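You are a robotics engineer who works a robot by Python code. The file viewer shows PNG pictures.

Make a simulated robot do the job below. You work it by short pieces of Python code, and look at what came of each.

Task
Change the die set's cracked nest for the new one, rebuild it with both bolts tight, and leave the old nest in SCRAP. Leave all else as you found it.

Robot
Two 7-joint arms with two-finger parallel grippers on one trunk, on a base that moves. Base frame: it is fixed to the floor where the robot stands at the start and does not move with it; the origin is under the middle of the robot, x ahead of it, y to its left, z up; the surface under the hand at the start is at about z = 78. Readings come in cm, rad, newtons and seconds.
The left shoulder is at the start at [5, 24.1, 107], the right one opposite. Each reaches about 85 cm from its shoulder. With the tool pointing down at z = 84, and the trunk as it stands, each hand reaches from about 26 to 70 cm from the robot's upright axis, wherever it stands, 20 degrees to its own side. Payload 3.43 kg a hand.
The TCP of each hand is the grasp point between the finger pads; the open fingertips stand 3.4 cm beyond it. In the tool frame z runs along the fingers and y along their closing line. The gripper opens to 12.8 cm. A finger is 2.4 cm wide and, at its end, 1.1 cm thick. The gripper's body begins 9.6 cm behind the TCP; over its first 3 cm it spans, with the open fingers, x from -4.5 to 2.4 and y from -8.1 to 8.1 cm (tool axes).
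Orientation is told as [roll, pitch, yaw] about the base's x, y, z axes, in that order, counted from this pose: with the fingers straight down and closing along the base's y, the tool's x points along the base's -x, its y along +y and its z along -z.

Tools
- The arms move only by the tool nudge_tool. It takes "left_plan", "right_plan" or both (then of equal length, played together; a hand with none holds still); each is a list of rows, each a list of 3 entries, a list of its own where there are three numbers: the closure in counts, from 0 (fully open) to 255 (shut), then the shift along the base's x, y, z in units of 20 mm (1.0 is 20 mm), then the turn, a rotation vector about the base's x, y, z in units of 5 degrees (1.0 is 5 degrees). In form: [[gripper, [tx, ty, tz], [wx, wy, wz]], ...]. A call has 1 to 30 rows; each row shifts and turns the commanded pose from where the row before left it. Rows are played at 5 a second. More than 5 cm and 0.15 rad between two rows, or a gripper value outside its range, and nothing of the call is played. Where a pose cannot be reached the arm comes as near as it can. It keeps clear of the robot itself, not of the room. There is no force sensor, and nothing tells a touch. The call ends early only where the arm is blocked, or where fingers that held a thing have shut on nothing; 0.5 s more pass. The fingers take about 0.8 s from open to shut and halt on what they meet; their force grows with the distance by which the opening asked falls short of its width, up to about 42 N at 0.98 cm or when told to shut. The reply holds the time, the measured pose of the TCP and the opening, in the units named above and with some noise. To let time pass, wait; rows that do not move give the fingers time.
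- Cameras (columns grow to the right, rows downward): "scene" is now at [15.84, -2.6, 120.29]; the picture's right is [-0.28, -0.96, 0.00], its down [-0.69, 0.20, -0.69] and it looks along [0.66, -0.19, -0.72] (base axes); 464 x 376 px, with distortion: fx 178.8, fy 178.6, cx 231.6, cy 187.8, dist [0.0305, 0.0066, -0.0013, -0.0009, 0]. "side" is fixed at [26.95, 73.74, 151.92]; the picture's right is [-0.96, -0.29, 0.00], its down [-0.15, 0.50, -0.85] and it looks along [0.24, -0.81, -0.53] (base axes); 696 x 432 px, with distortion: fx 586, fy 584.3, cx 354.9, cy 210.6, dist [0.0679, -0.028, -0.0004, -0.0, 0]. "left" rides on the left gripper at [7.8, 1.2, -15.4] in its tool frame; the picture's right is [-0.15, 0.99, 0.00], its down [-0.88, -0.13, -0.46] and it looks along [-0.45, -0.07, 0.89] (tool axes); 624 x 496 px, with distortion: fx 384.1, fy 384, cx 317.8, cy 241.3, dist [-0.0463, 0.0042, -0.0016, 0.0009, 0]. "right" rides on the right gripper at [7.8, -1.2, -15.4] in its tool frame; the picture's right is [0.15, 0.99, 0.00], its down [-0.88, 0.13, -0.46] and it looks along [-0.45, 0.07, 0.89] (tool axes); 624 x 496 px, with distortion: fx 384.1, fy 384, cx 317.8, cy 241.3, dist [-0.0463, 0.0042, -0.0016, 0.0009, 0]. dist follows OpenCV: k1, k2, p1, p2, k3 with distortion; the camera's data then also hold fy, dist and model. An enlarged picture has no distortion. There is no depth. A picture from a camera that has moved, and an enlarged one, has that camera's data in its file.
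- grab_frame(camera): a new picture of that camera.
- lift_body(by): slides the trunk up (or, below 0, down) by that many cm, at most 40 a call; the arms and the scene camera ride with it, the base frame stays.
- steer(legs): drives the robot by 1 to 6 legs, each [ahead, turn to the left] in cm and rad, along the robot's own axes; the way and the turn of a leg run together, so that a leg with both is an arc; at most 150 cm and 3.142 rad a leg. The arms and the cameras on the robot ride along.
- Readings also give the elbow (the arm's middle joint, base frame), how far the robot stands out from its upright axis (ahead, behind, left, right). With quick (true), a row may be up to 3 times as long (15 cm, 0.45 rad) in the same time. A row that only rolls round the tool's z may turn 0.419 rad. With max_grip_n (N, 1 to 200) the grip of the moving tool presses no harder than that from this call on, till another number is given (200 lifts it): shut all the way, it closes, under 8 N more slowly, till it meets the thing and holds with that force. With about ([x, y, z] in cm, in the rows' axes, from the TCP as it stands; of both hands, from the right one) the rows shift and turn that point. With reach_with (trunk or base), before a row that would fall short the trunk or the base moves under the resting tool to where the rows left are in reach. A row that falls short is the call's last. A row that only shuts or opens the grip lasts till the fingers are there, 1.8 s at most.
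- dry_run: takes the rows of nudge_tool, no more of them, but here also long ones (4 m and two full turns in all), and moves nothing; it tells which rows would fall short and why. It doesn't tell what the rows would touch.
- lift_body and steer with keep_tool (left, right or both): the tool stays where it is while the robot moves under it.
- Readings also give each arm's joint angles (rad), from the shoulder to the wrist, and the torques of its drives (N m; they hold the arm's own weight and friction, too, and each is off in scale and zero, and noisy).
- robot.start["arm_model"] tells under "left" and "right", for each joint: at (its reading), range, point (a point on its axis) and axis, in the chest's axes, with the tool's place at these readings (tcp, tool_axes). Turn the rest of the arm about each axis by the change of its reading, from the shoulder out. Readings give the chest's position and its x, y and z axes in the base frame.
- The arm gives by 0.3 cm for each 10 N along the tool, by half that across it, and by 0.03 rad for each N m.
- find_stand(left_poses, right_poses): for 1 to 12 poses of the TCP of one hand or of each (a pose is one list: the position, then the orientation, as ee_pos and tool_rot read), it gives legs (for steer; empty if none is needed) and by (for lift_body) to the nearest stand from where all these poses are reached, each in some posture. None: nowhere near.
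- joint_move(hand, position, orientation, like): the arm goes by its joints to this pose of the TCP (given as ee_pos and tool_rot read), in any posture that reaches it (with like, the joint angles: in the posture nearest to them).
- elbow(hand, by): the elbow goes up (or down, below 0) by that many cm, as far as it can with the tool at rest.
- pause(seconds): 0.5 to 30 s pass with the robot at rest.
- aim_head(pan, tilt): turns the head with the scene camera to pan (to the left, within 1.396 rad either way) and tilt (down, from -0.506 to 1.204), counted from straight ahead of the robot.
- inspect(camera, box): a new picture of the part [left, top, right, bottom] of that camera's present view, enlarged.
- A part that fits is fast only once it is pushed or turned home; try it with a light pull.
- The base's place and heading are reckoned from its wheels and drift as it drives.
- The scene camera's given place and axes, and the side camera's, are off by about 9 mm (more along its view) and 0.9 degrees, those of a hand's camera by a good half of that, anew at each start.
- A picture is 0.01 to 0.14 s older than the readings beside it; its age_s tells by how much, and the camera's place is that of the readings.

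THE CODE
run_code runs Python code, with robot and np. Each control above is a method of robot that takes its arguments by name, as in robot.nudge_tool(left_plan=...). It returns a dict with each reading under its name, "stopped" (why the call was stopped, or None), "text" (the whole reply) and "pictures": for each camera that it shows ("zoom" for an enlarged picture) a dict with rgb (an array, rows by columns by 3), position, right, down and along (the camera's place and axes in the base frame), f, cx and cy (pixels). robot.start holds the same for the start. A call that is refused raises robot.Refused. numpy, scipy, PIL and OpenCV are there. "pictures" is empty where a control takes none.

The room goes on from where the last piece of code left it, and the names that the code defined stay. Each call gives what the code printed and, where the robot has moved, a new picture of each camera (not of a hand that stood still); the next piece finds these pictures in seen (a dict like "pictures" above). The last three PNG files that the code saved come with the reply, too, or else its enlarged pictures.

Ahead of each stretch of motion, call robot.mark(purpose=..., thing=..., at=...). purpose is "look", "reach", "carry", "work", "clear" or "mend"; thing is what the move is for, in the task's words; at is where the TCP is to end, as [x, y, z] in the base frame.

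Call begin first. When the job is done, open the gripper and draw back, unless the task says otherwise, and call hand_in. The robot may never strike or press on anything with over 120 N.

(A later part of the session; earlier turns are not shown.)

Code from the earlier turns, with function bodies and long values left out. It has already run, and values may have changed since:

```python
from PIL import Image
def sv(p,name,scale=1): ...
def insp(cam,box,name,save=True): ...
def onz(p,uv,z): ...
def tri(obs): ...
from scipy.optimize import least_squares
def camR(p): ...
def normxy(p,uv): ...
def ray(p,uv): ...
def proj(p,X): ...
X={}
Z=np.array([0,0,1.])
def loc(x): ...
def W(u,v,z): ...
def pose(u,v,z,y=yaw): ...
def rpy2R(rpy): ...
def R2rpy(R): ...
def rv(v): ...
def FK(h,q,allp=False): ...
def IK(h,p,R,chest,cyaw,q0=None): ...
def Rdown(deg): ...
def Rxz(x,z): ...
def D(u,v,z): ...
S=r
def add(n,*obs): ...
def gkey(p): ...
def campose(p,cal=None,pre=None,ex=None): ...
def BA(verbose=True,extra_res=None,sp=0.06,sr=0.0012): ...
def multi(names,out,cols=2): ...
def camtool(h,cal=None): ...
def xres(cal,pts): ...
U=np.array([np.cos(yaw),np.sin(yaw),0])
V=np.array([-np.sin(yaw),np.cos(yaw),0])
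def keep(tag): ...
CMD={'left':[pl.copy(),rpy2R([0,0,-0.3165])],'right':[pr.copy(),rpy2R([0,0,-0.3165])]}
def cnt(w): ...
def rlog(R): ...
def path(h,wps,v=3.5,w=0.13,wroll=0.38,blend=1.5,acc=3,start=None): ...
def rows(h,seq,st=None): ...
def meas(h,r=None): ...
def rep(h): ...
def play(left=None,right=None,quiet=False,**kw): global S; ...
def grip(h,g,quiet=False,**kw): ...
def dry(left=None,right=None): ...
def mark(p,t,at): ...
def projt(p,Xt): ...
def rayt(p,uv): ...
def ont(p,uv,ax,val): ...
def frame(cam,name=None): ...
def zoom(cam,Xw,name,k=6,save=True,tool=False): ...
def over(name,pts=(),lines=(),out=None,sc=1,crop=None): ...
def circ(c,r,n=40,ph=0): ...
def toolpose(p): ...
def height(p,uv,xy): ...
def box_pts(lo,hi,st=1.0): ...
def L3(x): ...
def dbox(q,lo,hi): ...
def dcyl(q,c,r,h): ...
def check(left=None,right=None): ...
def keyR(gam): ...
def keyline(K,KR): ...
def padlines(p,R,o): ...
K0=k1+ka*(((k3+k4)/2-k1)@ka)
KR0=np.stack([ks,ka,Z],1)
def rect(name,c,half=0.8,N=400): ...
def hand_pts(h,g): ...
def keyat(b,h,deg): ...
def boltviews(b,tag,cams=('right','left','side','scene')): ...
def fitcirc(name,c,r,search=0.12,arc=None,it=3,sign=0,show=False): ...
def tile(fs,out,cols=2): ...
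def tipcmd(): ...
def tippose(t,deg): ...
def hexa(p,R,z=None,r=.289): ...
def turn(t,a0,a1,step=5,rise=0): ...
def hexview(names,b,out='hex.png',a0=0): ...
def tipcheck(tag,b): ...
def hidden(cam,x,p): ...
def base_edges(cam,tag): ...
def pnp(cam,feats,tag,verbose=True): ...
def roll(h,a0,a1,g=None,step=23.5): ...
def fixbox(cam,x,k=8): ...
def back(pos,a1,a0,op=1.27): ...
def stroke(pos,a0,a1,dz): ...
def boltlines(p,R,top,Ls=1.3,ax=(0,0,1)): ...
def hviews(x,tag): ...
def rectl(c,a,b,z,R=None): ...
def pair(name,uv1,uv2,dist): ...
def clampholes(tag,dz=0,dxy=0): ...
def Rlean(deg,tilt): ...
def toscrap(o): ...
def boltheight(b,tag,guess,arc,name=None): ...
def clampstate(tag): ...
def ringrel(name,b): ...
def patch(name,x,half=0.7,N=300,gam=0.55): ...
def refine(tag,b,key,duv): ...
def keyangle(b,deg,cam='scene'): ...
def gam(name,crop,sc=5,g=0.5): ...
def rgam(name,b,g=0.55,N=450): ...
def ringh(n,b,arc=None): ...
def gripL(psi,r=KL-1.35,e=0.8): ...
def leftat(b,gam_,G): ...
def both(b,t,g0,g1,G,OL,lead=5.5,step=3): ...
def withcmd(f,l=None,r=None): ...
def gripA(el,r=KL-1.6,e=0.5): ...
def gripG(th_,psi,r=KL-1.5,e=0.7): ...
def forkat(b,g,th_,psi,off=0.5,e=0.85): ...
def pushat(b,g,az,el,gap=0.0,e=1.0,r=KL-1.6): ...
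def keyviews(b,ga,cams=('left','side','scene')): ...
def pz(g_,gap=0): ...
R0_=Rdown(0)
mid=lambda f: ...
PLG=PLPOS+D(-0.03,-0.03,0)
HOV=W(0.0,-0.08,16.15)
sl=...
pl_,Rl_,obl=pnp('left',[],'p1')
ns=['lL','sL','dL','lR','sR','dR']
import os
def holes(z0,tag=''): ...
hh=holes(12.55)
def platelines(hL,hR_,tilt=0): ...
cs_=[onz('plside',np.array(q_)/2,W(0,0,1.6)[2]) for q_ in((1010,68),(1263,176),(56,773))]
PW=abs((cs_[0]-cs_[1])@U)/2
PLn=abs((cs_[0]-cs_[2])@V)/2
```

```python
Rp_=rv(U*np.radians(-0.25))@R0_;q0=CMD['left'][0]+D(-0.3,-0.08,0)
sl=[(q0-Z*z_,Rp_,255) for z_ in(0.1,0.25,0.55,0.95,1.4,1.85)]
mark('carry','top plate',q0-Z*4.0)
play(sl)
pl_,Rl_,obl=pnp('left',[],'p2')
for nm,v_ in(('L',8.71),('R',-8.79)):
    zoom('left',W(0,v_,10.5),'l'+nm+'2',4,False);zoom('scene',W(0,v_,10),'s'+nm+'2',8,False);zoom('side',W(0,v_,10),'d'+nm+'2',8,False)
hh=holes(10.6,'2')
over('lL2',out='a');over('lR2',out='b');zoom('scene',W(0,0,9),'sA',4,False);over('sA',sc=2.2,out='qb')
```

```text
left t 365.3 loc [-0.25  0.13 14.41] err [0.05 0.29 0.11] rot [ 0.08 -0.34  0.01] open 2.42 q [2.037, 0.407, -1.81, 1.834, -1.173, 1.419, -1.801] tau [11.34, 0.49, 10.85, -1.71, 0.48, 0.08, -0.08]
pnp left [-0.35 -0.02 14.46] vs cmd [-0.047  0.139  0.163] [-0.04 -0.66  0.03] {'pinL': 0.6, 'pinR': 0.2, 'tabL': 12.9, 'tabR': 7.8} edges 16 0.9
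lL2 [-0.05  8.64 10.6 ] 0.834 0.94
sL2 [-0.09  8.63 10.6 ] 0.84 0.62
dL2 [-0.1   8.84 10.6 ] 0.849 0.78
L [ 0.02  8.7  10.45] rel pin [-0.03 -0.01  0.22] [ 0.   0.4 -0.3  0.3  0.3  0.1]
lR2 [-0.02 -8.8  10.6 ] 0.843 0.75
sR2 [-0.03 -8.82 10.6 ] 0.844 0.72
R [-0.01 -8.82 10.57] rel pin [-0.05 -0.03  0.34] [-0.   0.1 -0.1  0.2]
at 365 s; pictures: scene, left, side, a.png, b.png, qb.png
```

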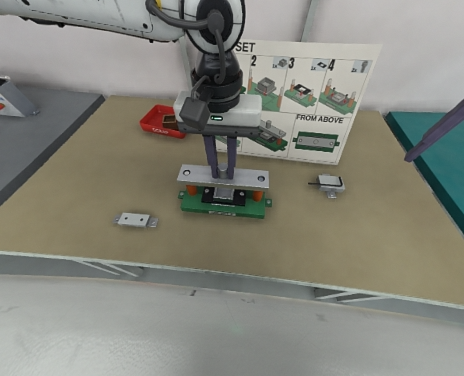

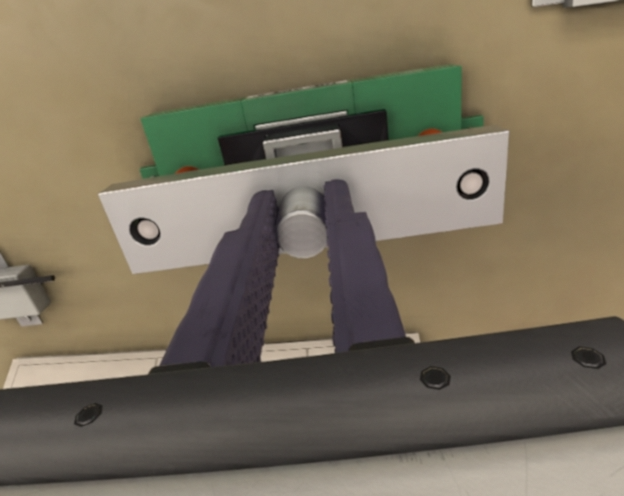

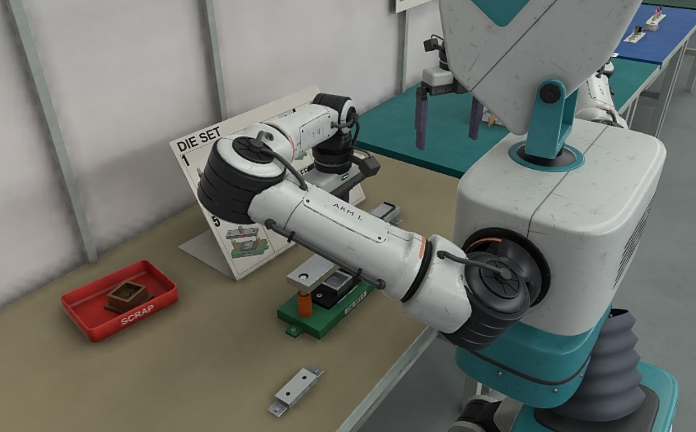

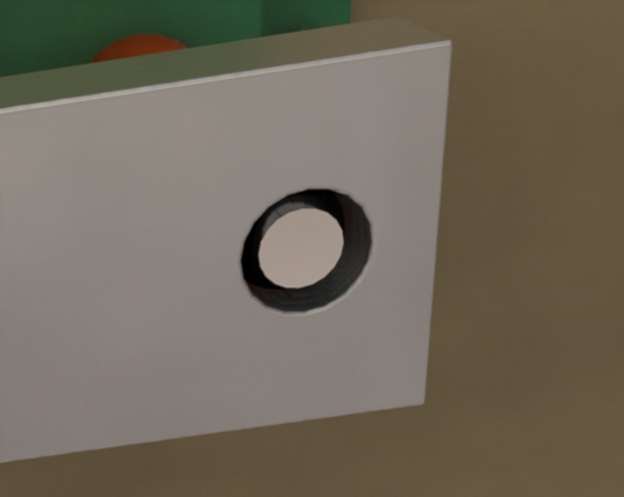

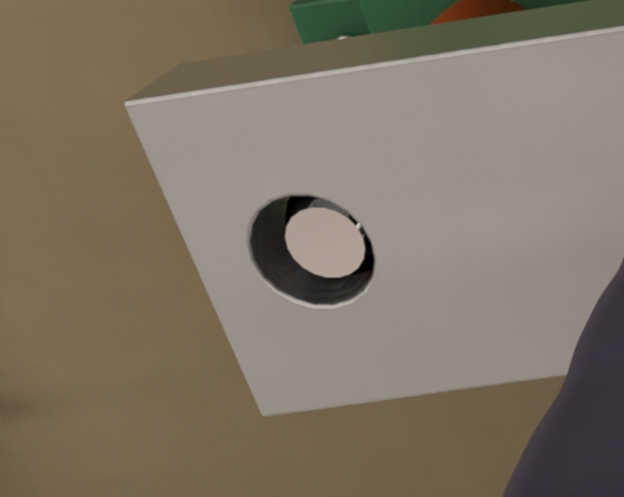

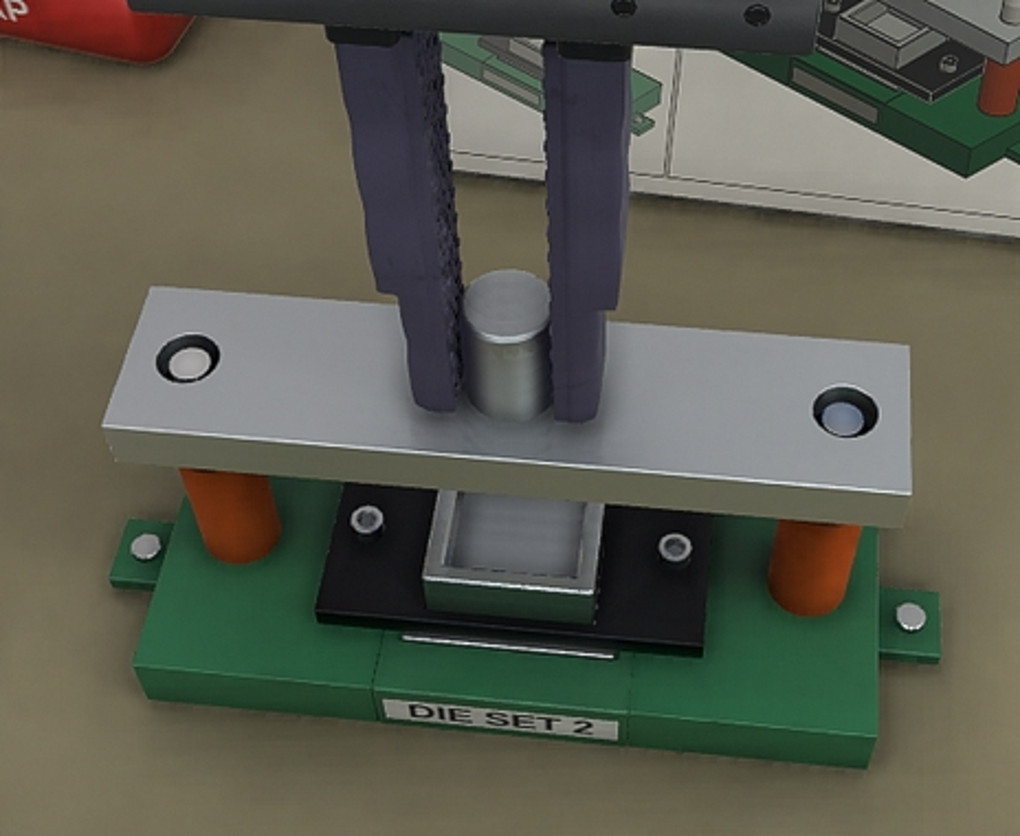

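```python
Rp_=rv(U*np.radians(-0.1))@R0_;q0=CMD['left'][0]+D(0.08,0.03,0)
mark('work','top plate',q0-Z*2.4)
play([(q0-Z*z_,Rp_,255) for z_ in(0.35,0.9,1.45,1.9,2.2,2.4)])
pl_,Rl_,obl=pnp('left',[],'p3')
for nm,v_ in(('L',8.71),('R',-8.79)):
    zoom('left',W(0,v_,8.5),'l'+nm+'3',4,False);zoom('scene',W(0,v_,8),'s'+nm+'3',8,False);zoom('side',W(0,v_,8),'d'+nm+'3',8,False)
zz=8.47;PLl=platelines(W(.045,8.71,zz),W(.045,-8.79,zz))
over('dL3',[],[proj('dL3',l) for l in PLl],sc=1.5,out='qa')
zoom('scene',W(0,0,8),'sA',4,False);over('sA',[],[proj('sA',l) for l in PLl],sc=2.2,out='qb')
over('D0a',[],[proj('D0a',l) for l in PLl],sc=1.8,out='qc')
```

```text
left t 366.7 loc [-0.25  0.02 12.25] err [-0.03  0.15  0.35] rot [ 0.16 -0.11 -0.1 ] open 2.42 q [2.0, 0.401, -1.833, 1.845, -1.213, 1.389, -1.791] tau [9.2, -0.32, 8.08, -1.27, -0.16, -0.14, 0.03]
pnp left [-0.3   0.01 12.33] vs cmd [-0.083  0.14   0.427] [ 0.12 -0.21  0.06] {'pinL': 0.7, 'pinR': 1.6, 'tabR': 7.0} edges 16 1.4
at 367 s; pictures: scene, left, side, qa.png, qb.png, qc.png
```

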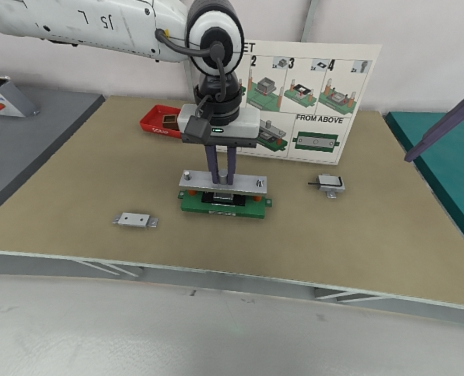

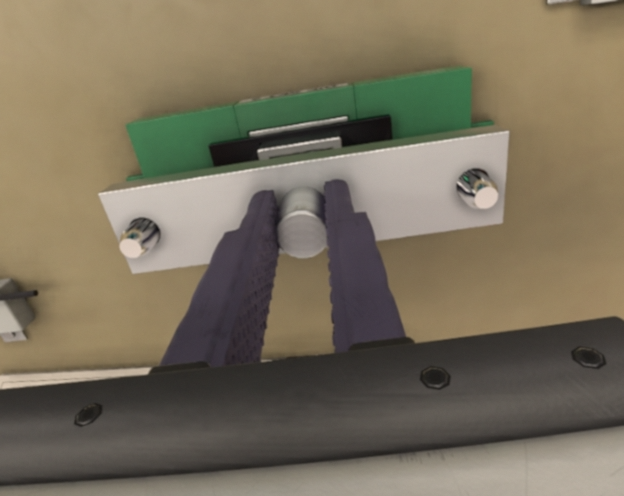

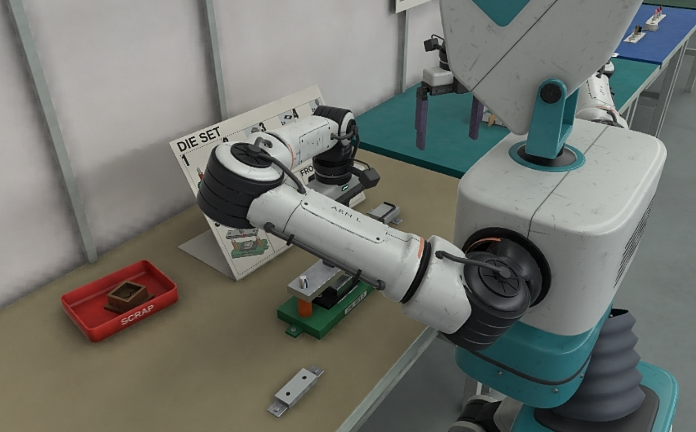

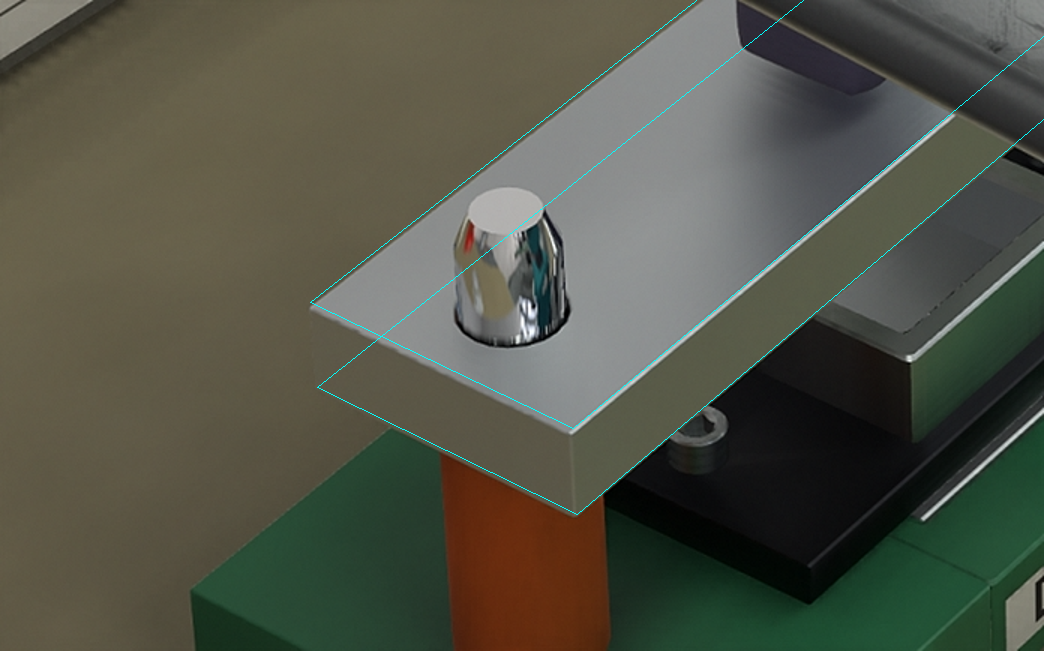

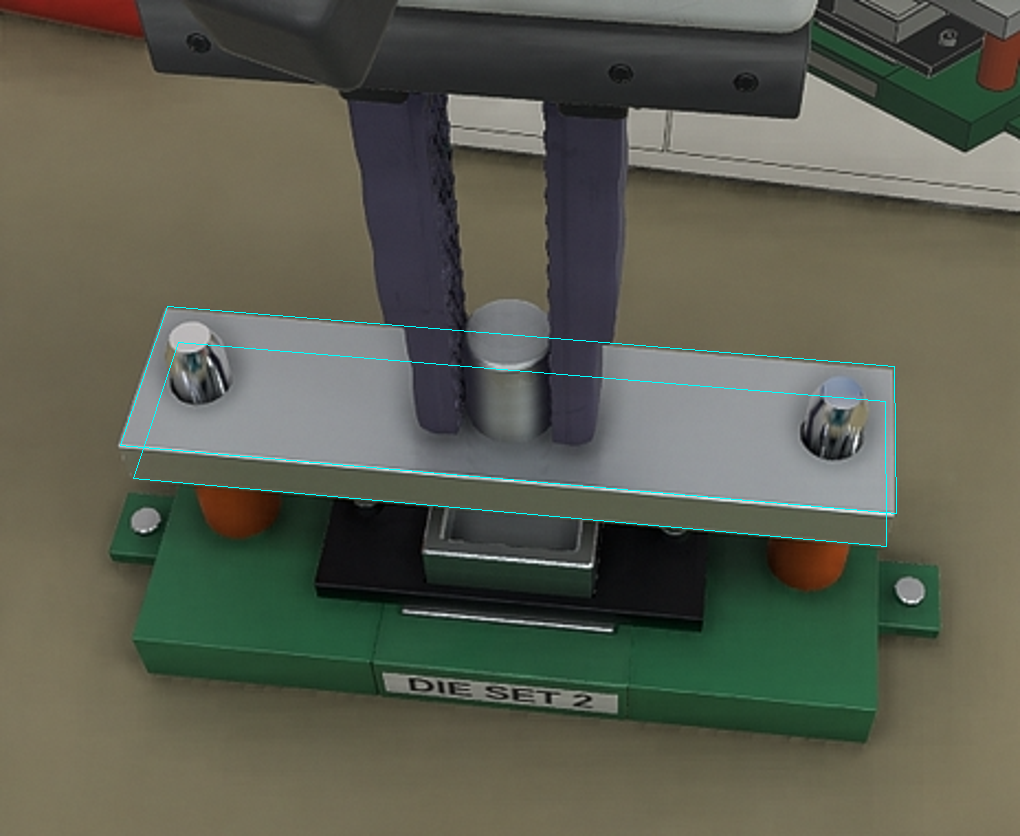

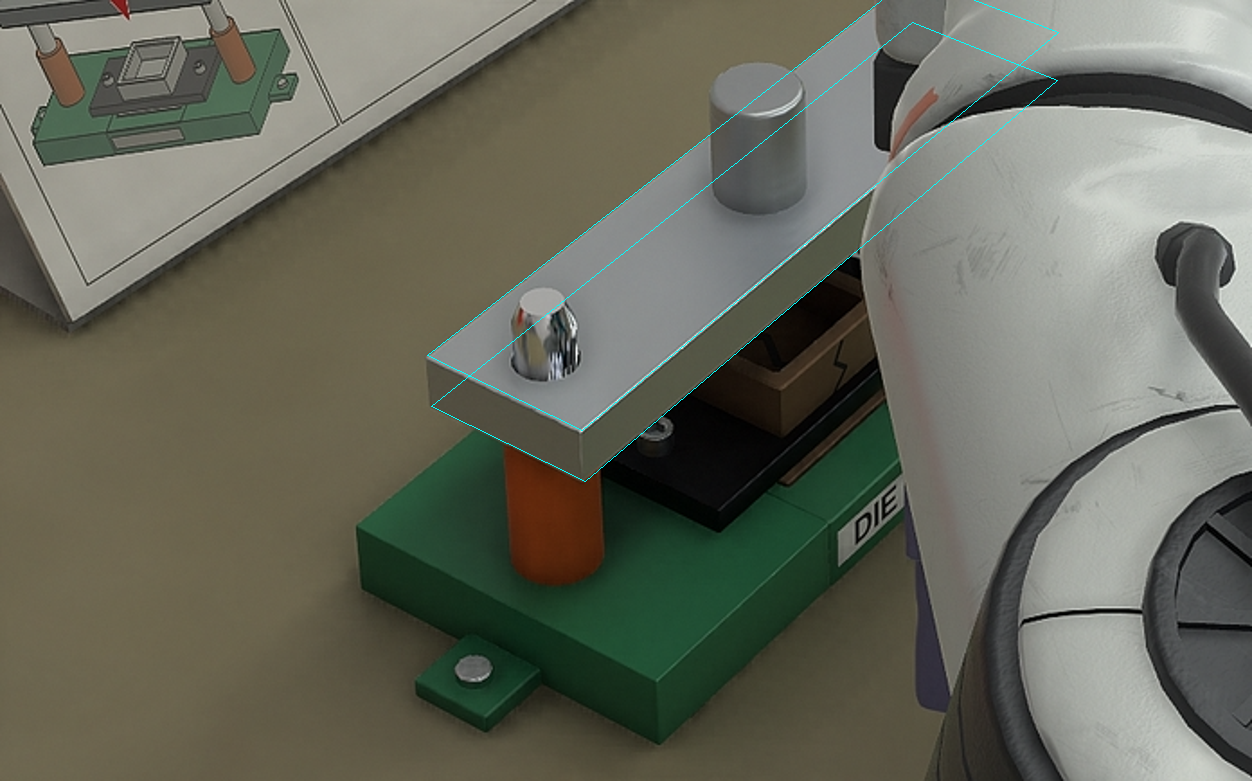

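```python
lp_,lR_=CMD['left'];END=W(-4,25,22)
st=(lp_+Z*0.3,lR_,cnt(5))
sl=path('left',[(lp_+Z*6,R0_,cnt(7),2),(W(-1,8,21),R0_,cnt(11)),(END,R0_,0)],start=st)
dry(sl)
mark('clear','top plate',END)
play([(lp_+Z*0.15,lR_,cnt(5)),st,st])
assert S['left_opening']>3.5
play(sl)
zoom('scene',W(0,0,6),'sA',4,False);over('sA',[],[proj('sA',PLl[0])],sc=2.0,out='f1')
zoom('side',W(0,0,6),'dA',4,False);over('dA',[],[proj('dA',PLl[0])],sc=1.5,out='f2')
insp('side',[50,250,200,350],'g1',False);zoom('scene',K0+V*3,'g2',6,False)
over('g1',out='_1');over('g2',[],[proj('g2',keyline(K0,KR0))],out='_2',sc=1.2);over('st_side',out='_3');frame('side','g4');over('g4',out='_4')
tile(['_1','_2','_3','_4'],'f3.png');[os.remove(f'_{i}.png') for i in(1,2,3,4)]
```

```text
12 rows: every row is in reach
left t 367.6 loc [-0.08  0.03 12.35] err [0.14 0.16 0.15] rot [ 0.16 -0.   -0.1 ] open 5.01 q [2.0, 0.403, -1.833, 1.841, -1.211, 1.393, -1.794] tau [10.4, -0.18, 8.86, -1.62, 0.04, 0.06, -0.02]
left t 370.5 loc [-3.93 25.12 22.05] err [0.07 0.12 0.05] rot [ 0.17  0.11 -0.05] open 12.63 q [2.239, 1.161, -1.782, 1.998, -1.161, 1.829, -2.286] tau [6.41, -4.46, 8.02, -1.27, 0.02, 0.09, 0.02]
at 370 s; pictures: scene, left, side, f1.png, f2.png, f3.png
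```

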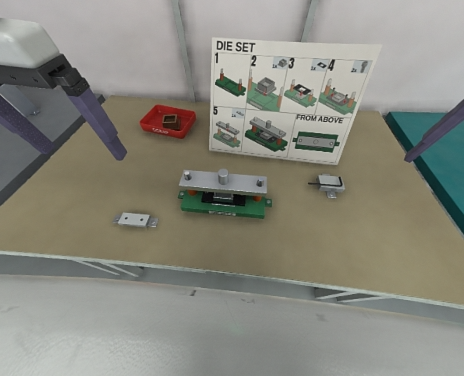

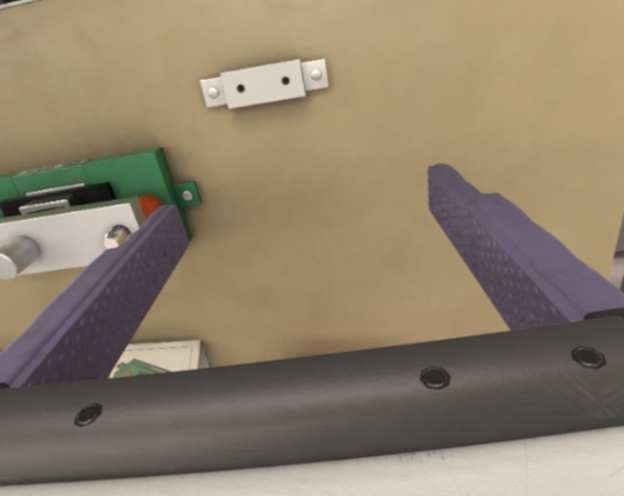

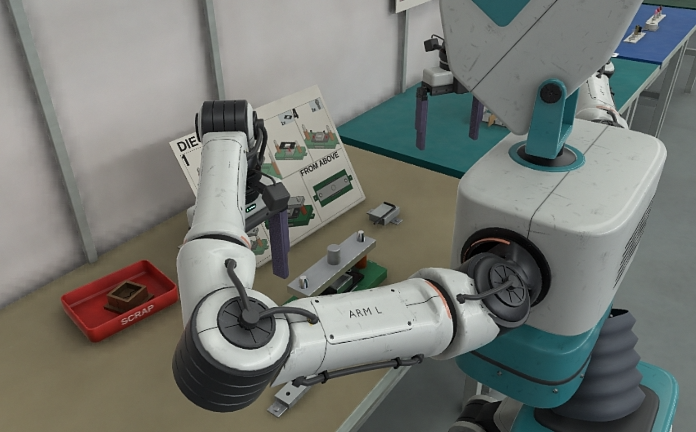

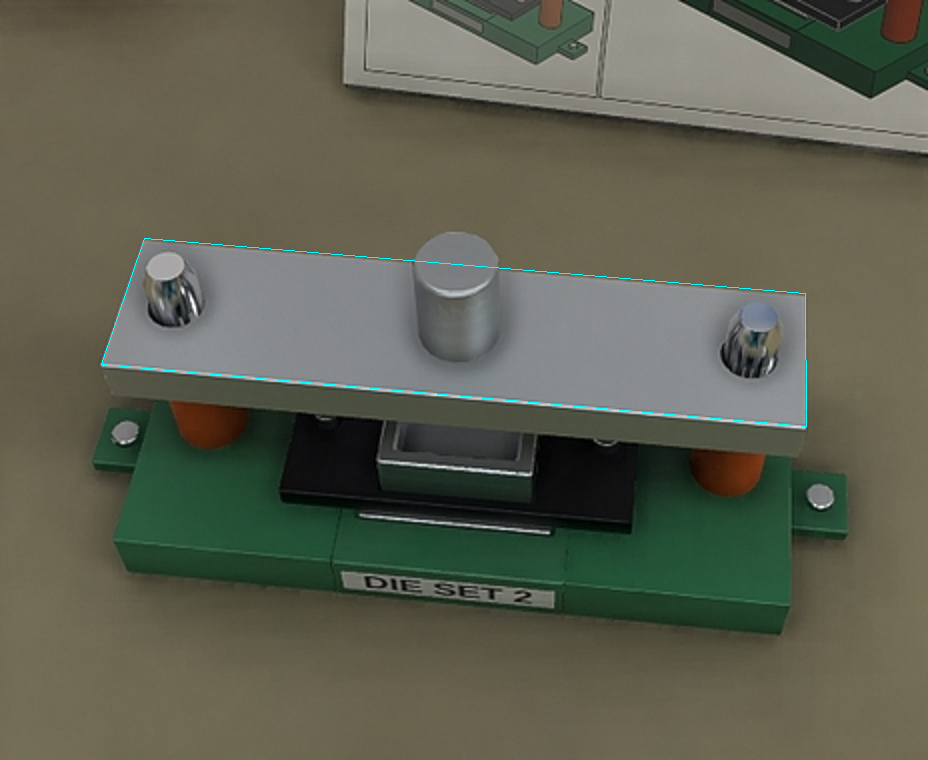

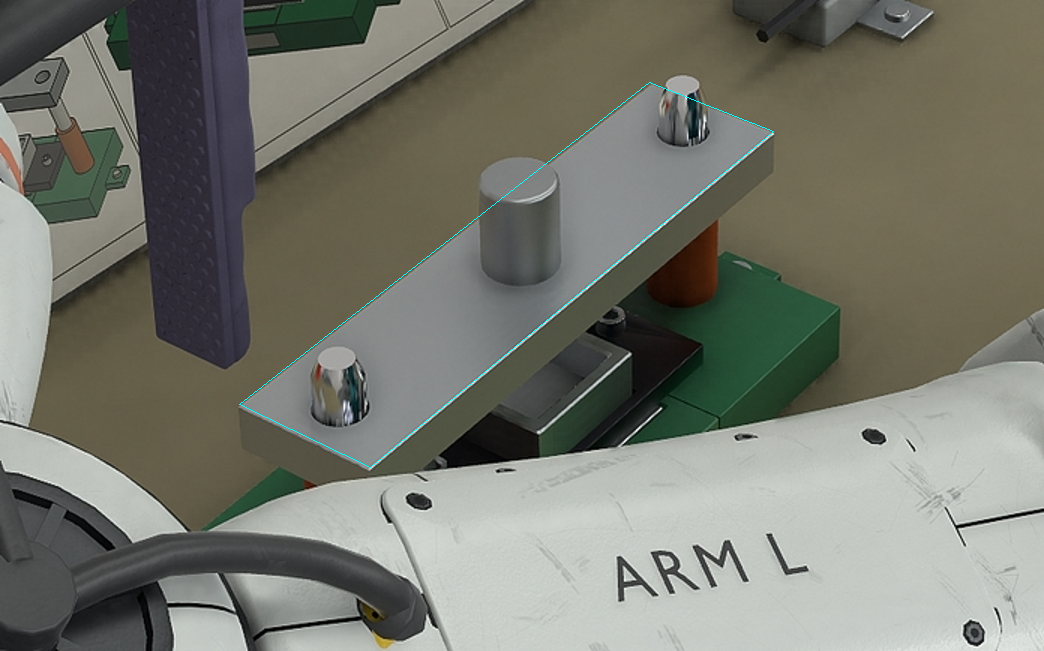

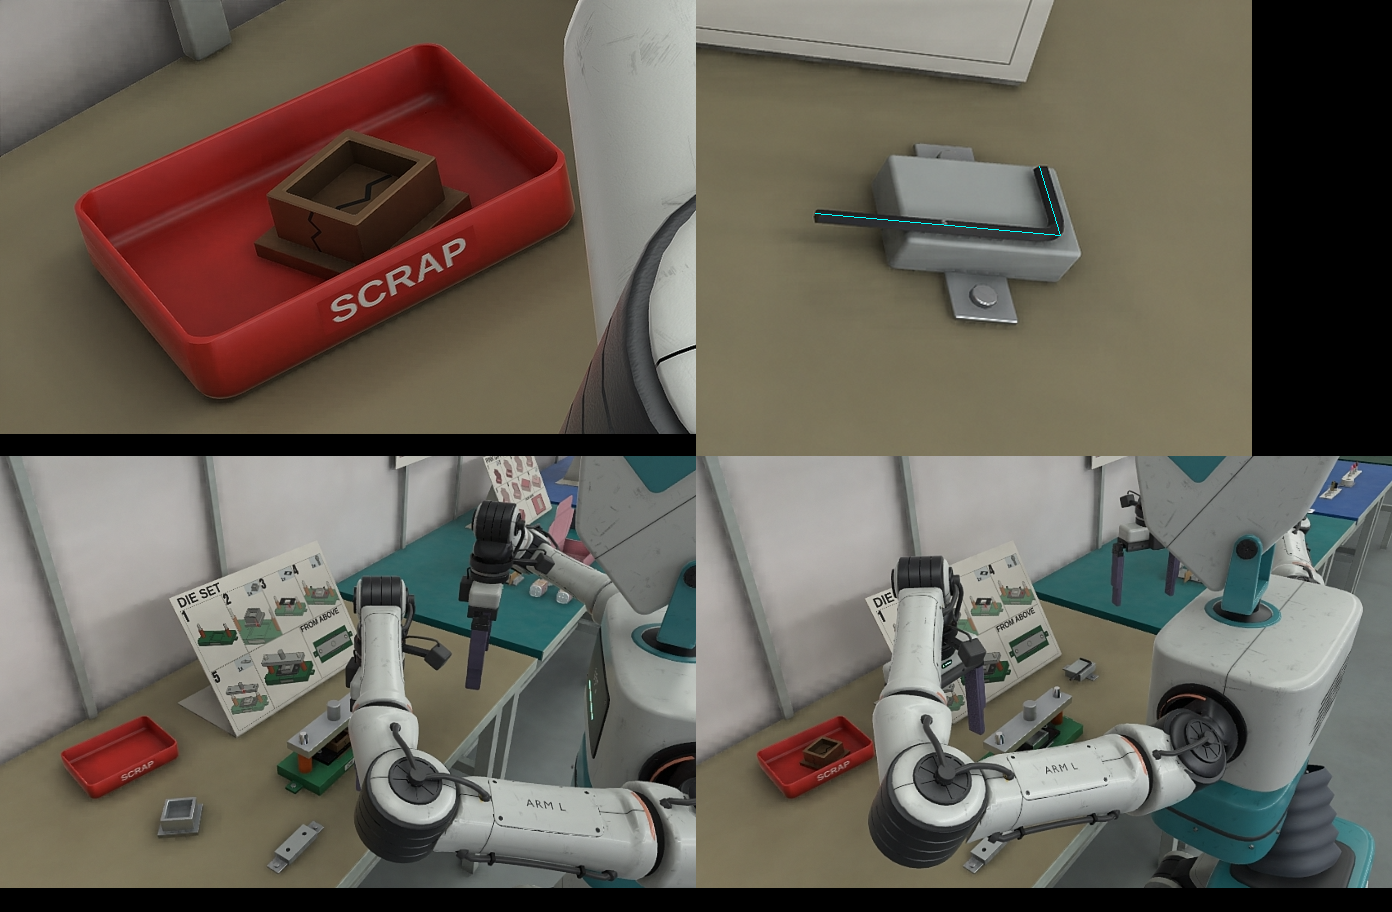

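Request:
hand_in()

```text
Handed in.
```

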